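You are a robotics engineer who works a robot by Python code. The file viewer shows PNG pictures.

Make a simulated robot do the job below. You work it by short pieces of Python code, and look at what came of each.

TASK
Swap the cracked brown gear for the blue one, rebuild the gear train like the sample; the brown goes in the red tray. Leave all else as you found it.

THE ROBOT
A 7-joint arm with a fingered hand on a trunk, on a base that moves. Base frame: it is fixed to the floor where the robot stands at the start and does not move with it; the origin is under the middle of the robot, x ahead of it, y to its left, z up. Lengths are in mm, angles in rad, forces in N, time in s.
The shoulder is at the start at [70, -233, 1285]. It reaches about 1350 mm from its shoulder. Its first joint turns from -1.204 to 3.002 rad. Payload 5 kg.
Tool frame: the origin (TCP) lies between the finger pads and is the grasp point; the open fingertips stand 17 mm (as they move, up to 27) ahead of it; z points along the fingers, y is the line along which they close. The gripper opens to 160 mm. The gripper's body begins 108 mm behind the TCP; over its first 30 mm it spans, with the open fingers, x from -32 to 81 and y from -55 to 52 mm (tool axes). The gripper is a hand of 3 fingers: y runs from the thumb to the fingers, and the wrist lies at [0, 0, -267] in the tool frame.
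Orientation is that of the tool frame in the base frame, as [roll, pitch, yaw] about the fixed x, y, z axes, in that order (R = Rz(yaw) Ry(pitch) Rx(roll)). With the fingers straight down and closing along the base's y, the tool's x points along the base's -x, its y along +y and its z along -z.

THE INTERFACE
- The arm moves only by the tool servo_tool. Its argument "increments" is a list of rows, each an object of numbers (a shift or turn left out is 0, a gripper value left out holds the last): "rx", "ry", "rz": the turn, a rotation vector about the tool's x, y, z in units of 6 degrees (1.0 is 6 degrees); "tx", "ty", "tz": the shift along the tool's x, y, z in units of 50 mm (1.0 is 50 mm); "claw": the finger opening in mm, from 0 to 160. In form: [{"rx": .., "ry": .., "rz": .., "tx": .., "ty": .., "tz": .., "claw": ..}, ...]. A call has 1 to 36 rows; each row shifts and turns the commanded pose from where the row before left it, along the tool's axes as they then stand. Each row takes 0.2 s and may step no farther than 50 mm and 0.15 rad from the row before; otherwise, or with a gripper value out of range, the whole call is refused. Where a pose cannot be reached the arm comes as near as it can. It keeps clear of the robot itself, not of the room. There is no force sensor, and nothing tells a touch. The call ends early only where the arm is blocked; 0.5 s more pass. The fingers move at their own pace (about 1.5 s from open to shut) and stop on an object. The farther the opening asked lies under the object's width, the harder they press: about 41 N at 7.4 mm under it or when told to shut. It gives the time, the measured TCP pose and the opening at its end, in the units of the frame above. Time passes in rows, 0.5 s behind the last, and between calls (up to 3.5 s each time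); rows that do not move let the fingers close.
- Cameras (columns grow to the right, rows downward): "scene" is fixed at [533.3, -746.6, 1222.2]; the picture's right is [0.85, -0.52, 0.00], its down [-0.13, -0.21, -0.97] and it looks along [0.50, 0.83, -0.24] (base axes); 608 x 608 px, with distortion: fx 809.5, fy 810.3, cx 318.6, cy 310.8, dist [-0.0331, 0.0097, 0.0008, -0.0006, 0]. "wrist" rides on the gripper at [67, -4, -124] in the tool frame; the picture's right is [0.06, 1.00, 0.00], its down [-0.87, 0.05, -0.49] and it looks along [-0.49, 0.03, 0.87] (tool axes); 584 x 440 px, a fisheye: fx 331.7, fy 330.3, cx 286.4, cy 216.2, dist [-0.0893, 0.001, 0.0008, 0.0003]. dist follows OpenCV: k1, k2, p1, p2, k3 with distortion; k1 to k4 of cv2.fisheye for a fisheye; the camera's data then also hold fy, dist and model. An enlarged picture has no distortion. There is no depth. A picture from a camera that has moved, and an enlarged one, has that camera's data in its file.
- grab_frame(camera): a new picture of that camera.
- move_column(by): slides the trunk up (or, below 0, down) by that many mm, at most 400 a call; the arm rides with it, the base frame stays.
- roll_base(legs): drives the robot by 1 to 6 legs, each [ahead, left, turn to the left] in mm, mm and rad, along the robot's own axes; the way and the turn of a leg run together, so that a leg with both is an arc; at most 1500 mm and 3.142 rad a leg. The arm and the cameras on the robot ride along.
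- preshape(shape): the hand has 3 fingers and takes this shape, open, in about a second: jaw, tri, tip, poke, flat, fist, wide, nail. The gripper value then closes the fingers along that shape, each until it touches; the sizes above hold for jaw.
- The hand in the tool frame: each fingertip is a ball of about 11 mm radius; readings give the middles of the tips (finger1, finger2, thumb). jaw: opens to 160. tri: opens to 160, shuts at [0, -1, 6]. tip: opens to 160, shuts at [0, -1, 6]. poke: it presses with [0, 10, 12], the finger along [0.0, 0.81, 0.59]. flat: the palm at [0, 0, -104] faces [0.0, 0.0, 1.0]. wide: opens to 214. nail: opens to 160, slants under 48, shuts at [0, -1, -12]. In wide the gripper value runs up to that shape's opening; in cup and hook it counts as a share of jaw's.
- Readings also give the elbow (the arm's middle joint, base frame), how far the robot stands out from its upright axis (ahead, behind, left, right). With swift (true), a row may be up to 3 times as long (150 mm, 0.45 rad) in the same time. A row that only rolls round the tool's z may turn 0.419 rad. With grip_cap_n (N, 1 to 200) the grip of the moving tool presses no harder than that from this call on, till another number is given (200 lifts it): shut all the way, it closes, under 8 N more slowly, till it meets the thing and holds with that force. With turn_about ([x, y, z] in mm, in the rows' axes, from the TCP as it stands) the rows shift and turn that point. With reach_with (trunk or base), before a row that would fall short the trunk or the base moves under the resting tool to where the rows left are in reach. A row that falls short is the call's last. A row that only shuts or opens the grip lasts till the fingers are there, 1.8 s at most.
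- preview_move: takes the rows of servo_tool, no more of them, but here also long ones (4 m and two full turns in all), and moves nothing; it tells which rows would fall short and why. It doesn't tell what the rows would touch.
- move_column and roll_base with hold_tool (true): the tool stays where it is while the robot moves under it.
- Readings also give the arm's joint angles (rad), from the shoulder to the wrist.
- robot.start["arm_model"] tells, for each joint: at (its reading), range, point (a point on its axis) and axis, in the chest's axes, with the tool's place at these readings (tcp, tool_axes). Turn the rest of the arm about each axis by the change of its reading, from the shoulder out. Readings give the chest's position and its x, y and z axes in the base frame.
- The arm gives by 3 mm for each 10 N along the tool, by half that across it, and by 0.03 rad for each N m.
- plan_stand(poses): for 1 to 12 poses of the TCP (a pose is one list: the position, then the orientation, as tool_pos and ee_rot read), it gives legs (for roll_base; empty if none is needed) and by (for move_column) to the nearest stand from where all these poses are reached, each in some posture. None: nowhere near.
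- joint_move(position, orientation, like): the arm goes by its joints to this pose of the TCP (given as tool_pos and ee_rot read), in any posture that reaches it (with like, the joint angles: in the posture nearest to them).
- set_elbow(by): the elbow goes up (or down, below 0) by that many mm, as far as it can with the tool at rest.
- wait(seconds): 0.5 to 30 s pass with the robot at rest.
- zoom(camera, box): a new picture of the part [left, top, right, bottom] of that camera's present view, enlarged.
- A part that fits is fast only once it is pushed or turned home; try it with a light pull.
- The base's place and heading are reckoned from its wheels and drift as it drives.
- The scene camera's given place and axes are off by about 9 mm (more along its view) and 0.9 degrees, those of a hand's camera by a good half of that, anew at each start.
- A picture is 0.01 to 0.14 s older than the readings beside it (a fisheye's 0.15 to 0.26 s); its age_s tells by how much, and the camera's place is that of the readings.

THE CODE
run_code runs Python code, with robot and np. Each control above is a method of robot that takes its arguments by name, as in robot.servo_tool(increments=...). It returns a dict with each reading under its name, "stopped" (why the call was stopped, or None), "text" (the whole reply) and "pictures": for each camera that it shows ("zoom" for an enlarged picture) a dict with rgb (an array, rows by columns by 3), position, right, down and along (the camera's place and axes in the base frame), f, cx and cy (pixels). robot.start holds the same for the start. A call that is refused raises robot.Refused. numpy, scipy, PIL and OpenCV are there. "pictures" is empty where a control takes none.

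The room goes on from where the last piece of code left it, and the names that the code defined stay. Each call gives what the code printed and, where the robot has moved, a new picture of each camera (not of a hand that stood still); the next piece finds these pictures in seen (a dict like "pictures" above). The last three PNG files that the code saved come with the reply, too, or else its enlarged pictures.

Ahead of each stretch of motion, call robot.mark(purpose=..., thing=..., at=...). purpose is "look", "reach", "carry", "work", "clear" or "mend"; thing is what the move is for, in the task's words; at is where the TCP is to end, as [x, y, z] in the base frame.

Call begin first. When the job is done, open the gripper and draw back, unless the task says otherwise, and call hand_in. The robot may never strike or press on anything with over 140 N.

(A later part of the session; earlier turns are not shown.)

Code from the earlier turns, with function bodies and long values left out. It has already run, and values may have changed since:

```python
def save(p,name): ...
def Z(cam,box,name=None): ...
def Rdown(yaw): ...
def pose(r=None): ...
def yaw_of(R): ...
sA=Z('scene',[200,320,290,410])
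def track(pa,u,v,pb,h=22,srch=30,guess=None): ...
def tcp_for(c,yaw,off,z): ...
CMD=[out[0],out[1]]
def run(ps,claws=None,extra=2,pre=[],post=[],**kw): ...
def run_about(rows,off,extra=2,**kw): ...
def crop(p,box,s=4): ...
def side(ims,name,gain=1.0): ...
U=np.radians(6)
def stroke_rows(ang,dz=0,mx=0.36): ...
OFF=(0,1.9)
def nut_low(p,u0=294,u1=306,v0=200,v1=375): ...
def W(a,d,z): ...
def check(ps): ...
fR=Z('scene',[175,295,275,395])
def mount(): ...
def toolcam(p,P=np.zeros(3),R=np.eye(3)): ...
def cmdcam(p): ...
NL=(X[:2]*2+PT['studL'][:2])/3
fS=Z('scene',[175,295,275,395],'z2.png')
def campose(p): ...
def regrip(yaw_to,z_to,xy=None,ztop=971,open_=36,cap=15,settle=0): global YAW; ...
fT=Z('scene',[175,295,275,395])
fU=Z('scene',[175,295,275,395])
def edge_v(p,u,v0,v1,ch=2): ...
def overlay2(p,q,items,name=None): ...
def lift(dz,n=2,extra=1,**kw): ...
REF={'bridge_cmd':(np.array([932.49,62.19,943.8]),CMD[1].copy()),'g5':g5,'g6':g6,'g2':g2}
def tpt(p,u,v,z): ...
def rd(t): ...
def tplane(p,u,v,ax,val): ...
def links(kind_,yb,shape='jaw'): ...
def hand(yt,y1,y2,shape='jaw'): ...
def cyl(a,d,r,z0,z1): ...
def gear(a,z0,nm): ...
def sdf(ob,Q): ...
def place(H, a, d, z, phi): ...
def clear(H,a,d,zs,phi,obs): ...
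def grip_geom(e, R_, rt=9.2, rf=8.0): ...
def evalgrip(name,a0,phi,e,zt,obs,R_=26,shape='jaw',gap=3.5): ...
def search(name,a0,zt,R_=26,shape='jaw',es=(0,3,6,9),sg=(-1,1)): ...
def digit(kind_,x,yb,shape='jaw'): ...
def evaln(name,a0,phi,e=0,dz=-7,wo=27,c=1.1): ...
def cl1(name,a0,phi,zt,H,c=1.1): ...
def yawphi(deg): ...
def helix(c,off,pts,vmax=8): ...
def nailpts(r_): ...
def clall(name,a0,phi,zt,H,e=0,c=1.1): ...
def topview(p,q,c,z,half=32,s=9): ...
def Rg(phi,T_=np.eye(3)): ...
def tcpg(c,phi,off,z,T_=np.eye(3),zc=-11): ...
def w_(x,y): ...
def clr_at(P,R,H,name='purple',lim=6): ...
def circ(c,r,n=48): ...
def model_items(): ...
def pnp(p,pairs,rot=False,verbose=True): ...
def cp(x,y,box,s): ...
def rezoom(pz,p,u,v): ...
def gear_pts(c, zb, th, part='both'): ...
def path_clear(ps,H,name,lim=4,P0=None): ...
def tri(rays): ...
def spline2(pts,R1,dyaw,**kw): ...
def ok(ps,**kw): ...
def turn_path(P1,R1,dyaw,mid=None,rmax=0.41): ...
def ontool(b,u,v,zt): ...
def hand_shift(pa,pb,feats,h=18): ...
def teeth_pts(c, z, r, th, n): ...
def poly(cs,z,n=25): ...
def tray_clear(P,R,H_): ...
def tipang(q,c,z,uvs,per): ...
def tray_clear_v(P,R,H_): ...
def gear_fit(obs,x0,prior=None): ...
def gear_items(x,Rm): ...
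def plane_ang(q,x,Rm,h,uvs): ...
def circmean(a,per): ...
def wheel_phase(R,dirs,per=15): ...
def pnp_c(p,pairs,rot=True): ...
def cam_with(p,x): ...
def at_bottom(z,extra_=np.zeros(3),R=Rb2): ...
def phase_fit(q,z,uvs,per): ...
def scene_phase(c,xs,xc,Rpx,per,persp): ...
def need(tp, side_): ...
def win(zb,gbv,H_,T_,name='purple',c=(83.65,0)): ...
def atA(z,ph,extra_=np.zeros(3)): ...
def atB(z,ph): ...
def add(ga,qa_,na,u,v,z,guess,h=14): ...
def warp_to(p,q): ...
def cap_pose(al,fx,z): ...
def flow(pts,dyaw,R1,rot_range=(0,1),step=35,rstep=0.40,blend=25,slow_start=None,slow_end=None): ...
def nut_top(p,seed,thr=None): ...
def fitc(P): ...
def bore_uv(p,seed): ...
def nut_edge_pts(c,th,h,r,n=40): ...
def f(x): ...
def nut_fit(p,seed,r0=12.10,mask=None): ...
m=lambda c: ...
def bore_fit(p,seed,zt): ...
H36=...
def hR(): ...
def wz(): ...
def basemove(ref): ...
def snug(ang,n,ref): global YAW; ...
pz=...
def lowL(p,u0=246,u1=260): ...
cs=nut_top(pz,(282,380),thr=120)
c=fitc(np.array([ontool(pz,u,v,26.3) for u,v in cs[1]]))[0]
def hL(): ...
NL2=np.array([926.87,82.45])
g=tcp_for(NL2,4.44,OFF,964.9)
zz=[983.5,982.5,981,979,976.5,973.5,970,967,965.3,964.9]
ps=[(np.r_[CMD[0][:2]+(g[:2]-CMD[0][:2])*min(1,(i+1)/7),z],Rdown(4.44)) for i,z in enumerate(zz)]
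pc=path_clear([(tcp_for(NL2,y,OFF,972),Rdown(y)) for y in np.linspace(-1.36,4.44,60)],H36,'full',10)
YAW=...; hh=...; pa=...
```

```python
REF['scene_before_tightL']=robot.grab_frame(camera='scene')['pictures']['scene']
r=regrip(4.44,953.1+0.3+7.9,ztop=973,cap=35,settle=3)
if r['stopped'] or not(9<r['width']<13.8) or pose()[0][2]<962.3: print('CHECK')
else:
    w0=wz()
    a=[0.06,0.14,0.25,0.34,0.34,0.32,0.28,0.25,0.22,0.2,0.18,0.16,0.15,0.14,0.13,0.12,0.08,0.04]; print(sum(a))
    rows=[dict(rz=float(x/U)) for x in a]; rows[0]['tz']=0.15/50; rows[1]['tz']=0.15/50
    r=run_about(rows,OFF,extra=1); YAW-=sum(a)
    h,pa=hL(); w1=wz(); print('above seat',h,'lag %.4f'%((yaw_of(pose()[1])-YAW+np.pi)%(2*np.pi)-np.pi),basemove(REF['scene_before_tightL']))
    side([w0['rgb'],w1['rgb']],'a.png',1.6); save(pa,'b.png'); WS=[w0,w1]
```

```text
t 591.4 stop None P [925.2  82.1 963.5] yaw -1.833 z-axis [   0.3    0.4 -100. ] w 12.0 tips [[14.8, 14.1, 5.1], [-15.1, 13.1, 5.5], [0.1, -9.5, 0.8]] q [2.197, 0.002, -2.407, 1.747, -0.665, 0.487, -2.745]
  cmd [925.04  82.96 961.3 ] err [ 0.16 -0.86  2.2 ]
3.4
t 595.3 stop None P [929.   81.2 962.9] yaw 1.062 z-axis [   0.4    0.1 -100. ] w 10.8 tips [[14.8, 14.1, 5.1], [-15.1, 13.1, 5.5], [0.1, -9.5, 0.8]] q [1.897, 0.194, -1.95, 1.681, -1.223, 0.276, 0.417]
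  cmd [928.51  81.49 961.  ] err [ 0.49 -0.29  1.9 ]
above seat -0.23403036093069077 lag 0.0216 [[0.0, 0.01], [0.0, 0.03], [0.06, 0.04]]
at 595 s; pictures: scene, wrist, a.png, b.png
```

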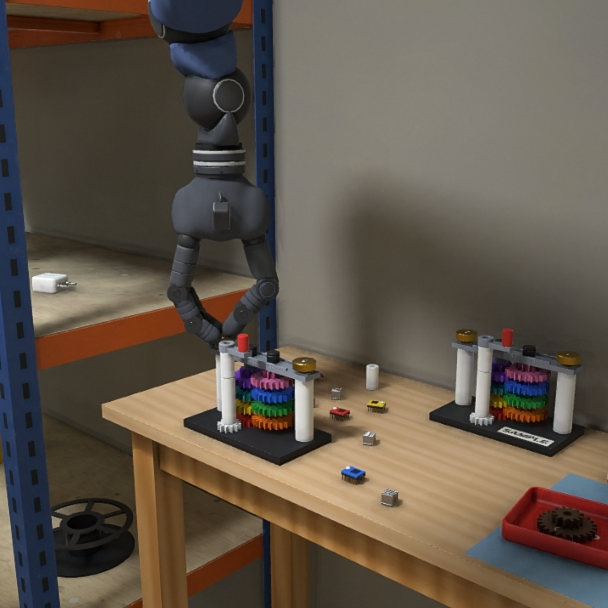

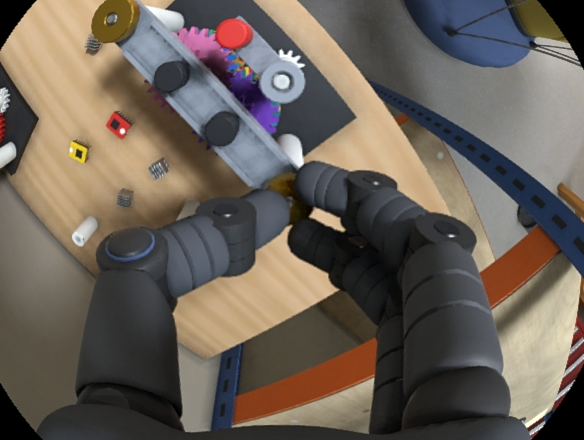

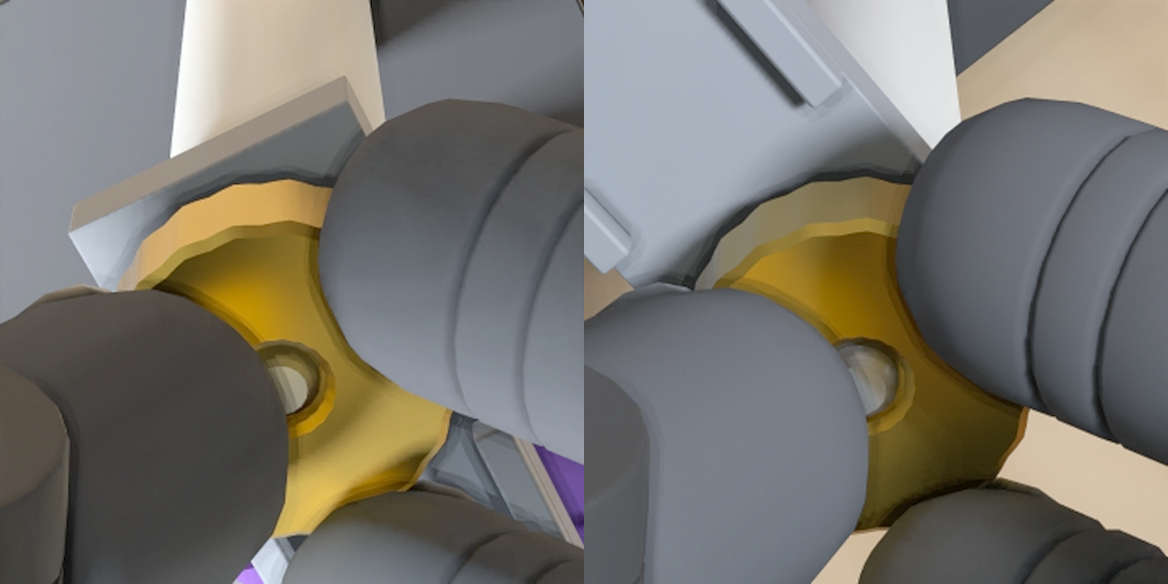

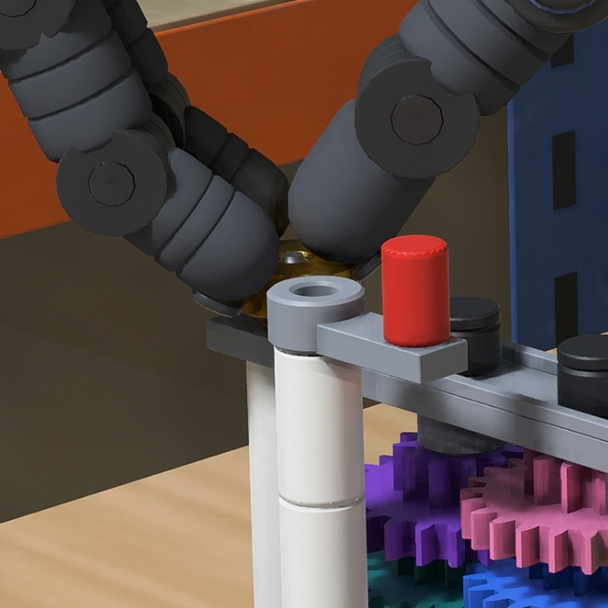

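```python
end=np.array([815.,5.,1075.]); robot.mark(purpose='clear',thing='left brass nut and the gear train',at=[float(x) for x in end])
R=CMD[1].copy(); xy=CMD[0][:2].copy(); keep=[CMD[0].copy(),R]
head=[(np.r_[xy,z],R) for z in (962.5,963.5,965,970)]
CMD[0]=head[-1][0].copy()
tail=flow([np.r_[xy,1040],end],0.3-YAW,Rdown(0.3),rot_range=(0.25,1),blend=[35],step=30,rstep=0.13)
CMD[0]=keep[0]
ps=head+tail; print([tuple(int(x) for x in np.round(p[0])) for p in ps]); print(path_clear(ps,H36,'full',6))
cl=[36]+[None]*(len(ps)-1); k=next(i for i,p in enumerate(ps) if p[0][2]>1020); cl[k]=110
if ok(ps):
    run(ps,cl,extra=2); YAW=0.3
    h,pl=hL(); hr,pr=hR(); print('left',h,'right',hr)
    pa=Z('scene',[175,310,345,480],'a.png'); pb=Z('scene',[420,300,590,470],'b.png')
```

```text
[(929, 81, 962), (929, 81, 964), (929, 81, 965), (929, 81, 970), (929, 81, 980), (929, 81, 1002), (923, 78, 1030), (905, 66, 1047), (887, 53, 1053), (870, 42, 1058), (852, 30, 1064), (833, 17, 1069), (820, 9, 1073), (815, 5, 1075)]
{}
14 every row is in reach
t 598.7 stop None P [ 815.1    2.3 1074.6] yaw 0.314 z-axis [   0.1   -0.4 -100. ] w 106.1 tips [[15.7, 64.7, 5.3], [-14.1, 66.0, 6.8], [0.3, -66.8, 4.7]] q [2.112, 0.368, -1.915, 2.037, -1.225, 0.382, 1.335]
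  cmd [ 815.    5. 1075.] err [ 0.1 -2.7 -0.4]
left 0.01122598757070275 right 0.018181818181822317
at 599 s; pictures: scene, wrist, a.png, b.png
```

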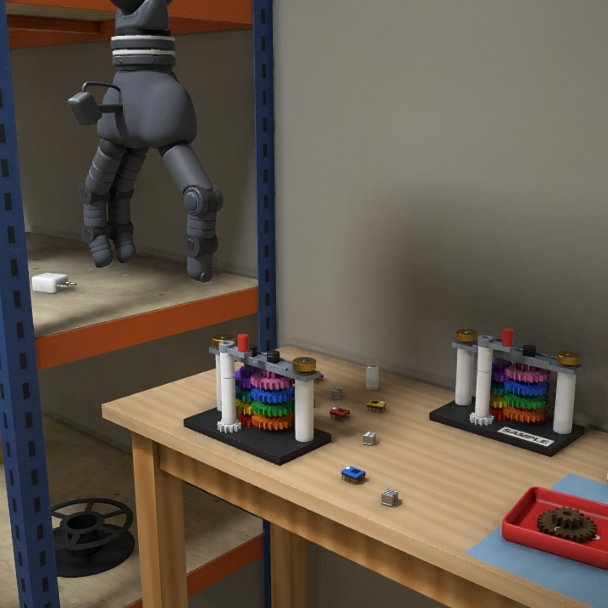

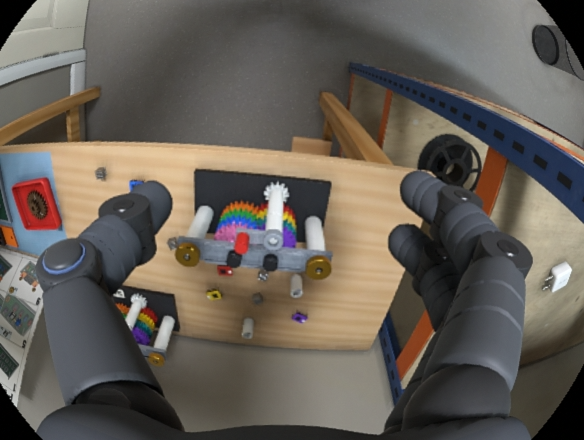

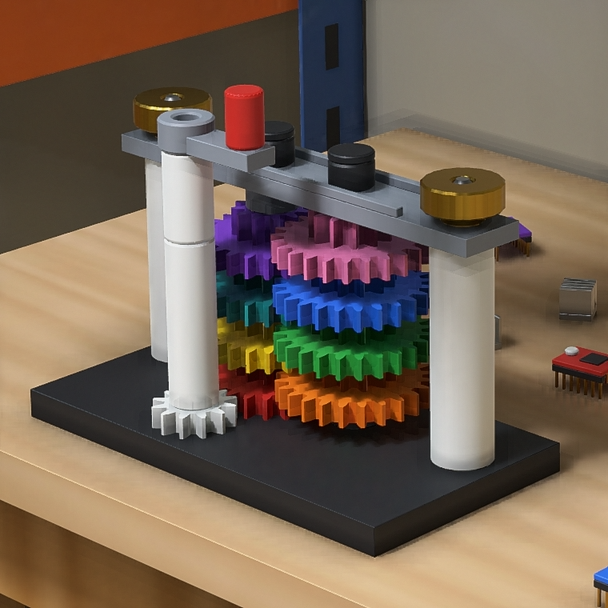

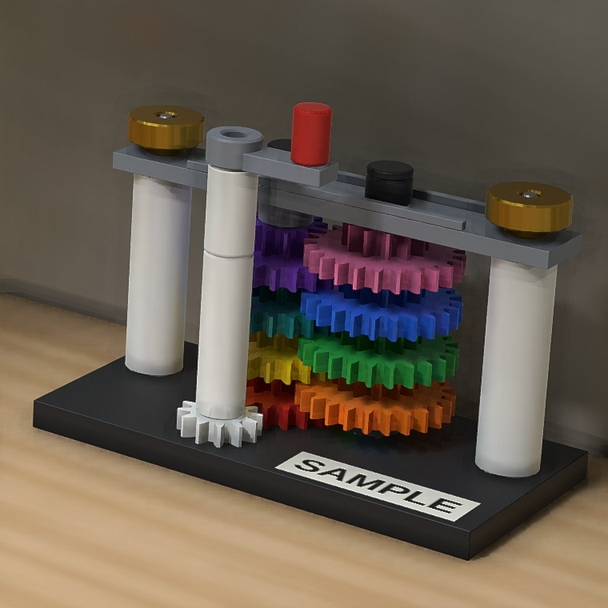

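```python
st=robot.start['pictures']['scene']; cur=robot.grab_frame(camera='scene')['pictures']['scene']
side([crop(st,(90,300,608,608),1),crop(cur,(90,300,608,608),1)],'a.png')
now=Z('scene',[175,310,345,480])
try:
    side([sA['rgb'],warp_to(sA,now) if not isinstance(warp_to(sA,now),dict) else warp_to(sA,now)['rgb']],'b.png',1.2)
except Exception as e: print(e)
pt=Z('scene',[488,465,608,585],'c.png')
for nm,(u,v) in dict(spacer=(372,377),redchip=(340,412),yellowchip=(376,406),sink1=(336,393),sink2=(369,438),bluechip=(353,474),sink3=(389,497),sample=(520,436),tray=(510,525),base=(281,460),knob=(243,343),charger=(50,283)).items():
    t=track(st,u,v,cur,h=9,srch=8); print(nm,np.round(np.array(t[:2])-[u,v],2),round(t[2],2))
```

```text
spacer [ 0.3  -0.02] 0.88
redchip [-0.22  0.11] 0.93
yellowchip [-0.    0.04] 0.88
sink1 [ 0.1  -0.27] 0.81
sink2 [-0.02 -0.1 ] 0.9
bluechip [-0.03 -0.09] 0.98
sink3 [-0.04 -0.05] 0.94
sample [ 0.02 -0.01] 1.0
tray [0.48 0.2 ] 0.96
base [-0.09 -0.03] 1.0
knob [ 0.04 -0.07] 0.96
charger [-0.1  0.6] 0.85
at 599 s; pictures: a.png, b.png, c.png
```

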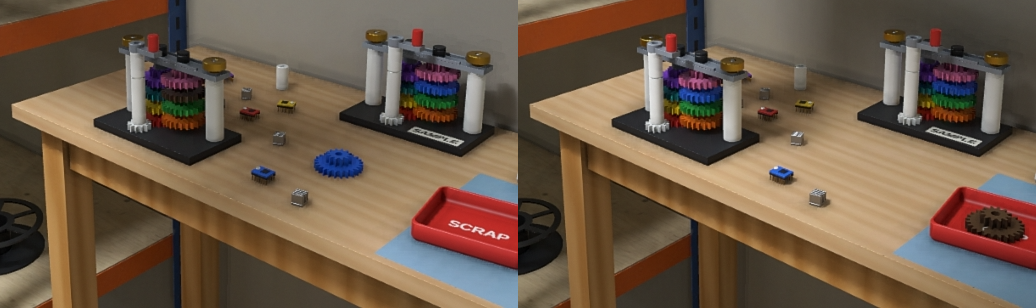

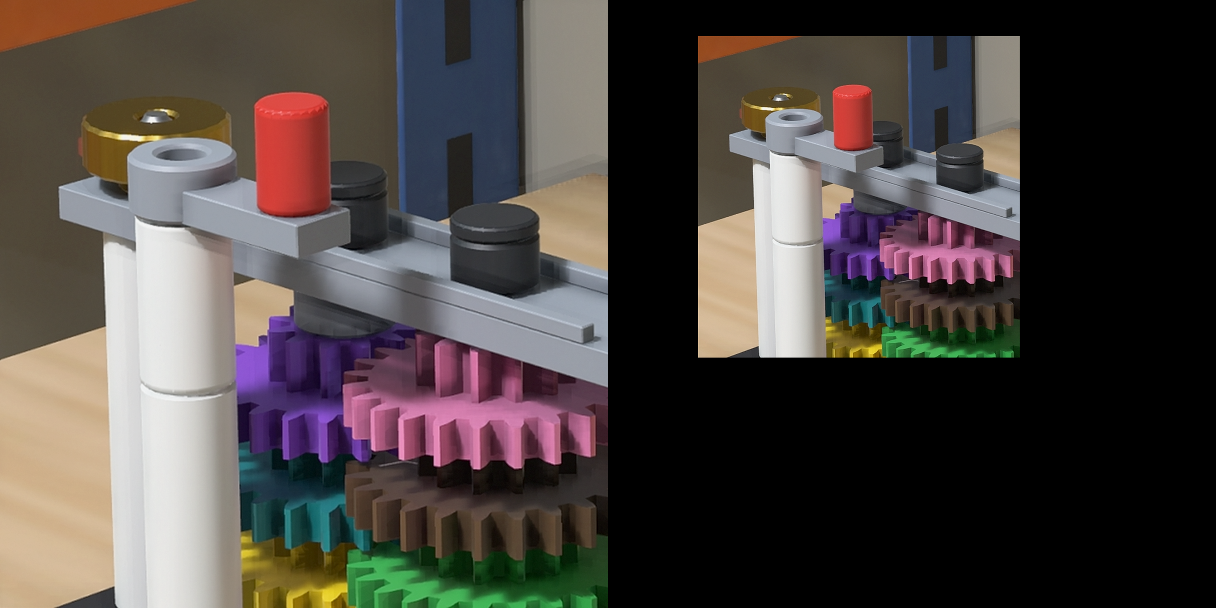

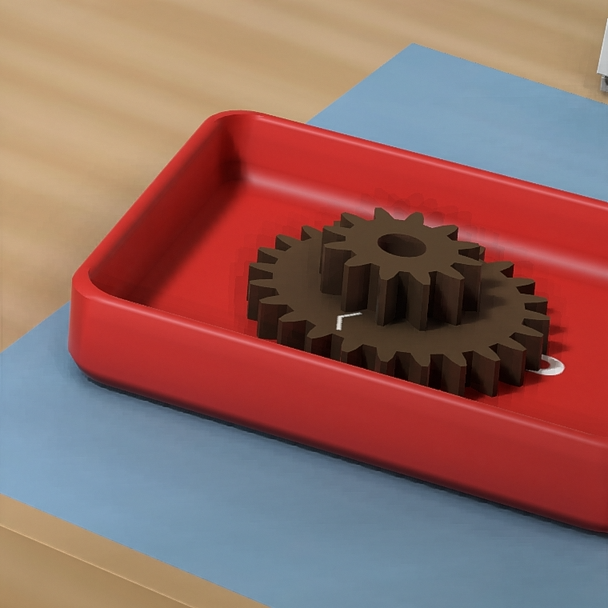

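```python
now=Z('scene',[200,320,290,410]); w=warp_to(sA,now); w=w['rgb'] if isinstance(w,dict) else w
side([w,now['rgb']],'a.png',1.2)
cn=Z('scene',[240,332,290,382]); co=REF['caps_orig']; co=co['rgb'] if isinstance(co,dict) else co
side([co,cn['rgb']],'b.png',1.6)
```

```text
at 599 s; pictures: a.png, b.png
```

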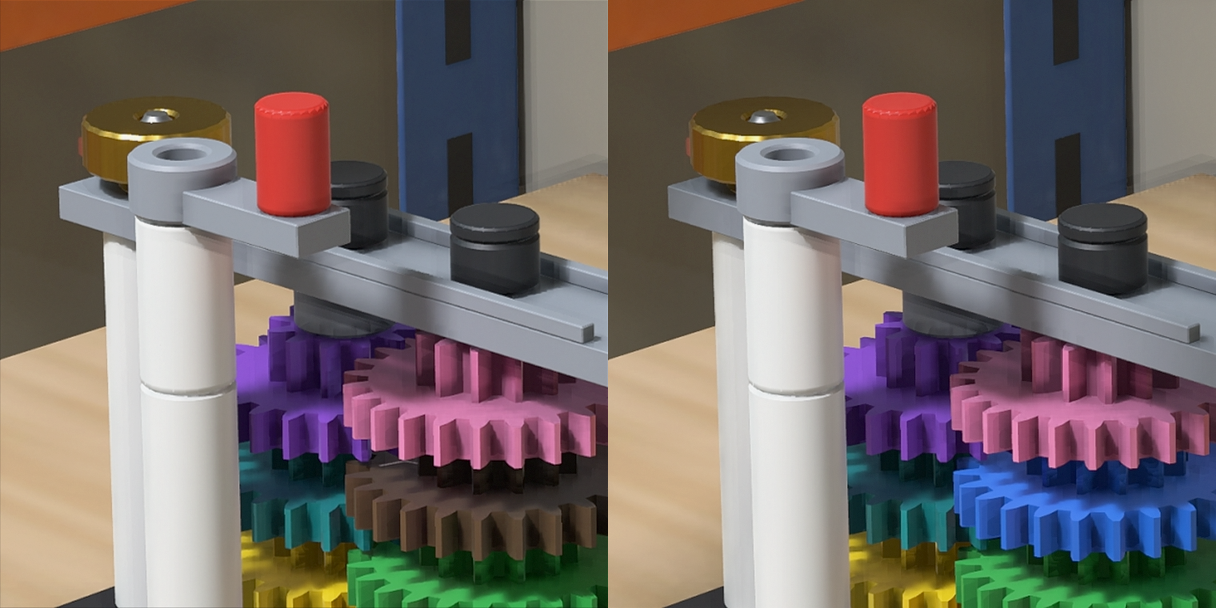

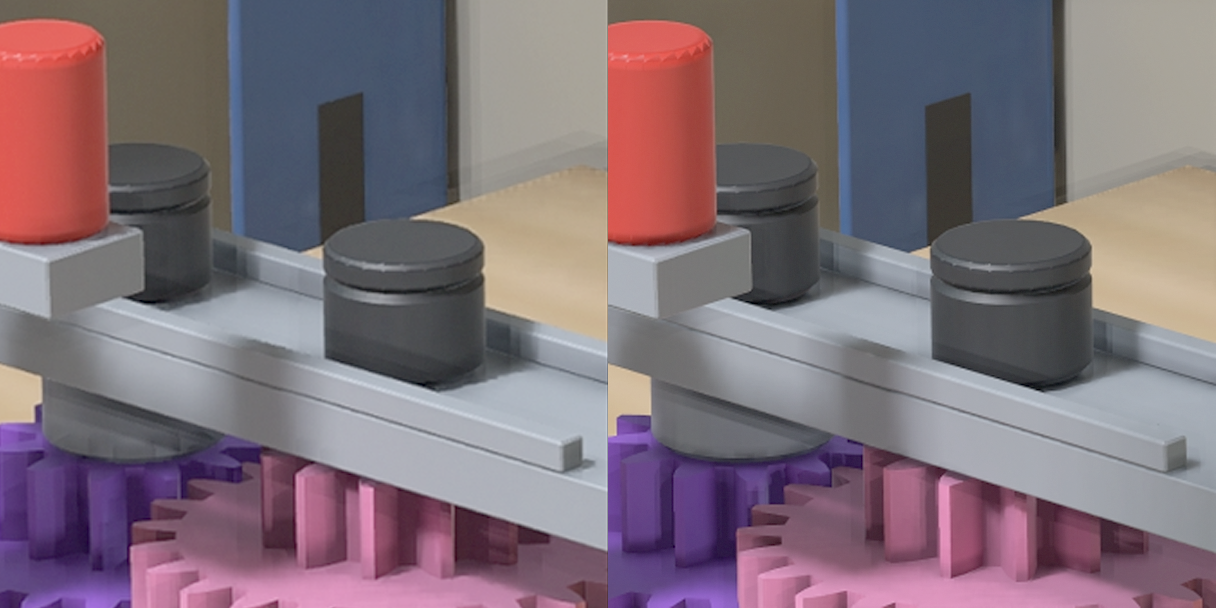

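Request:
hand_in()

```text
Handed in.
```

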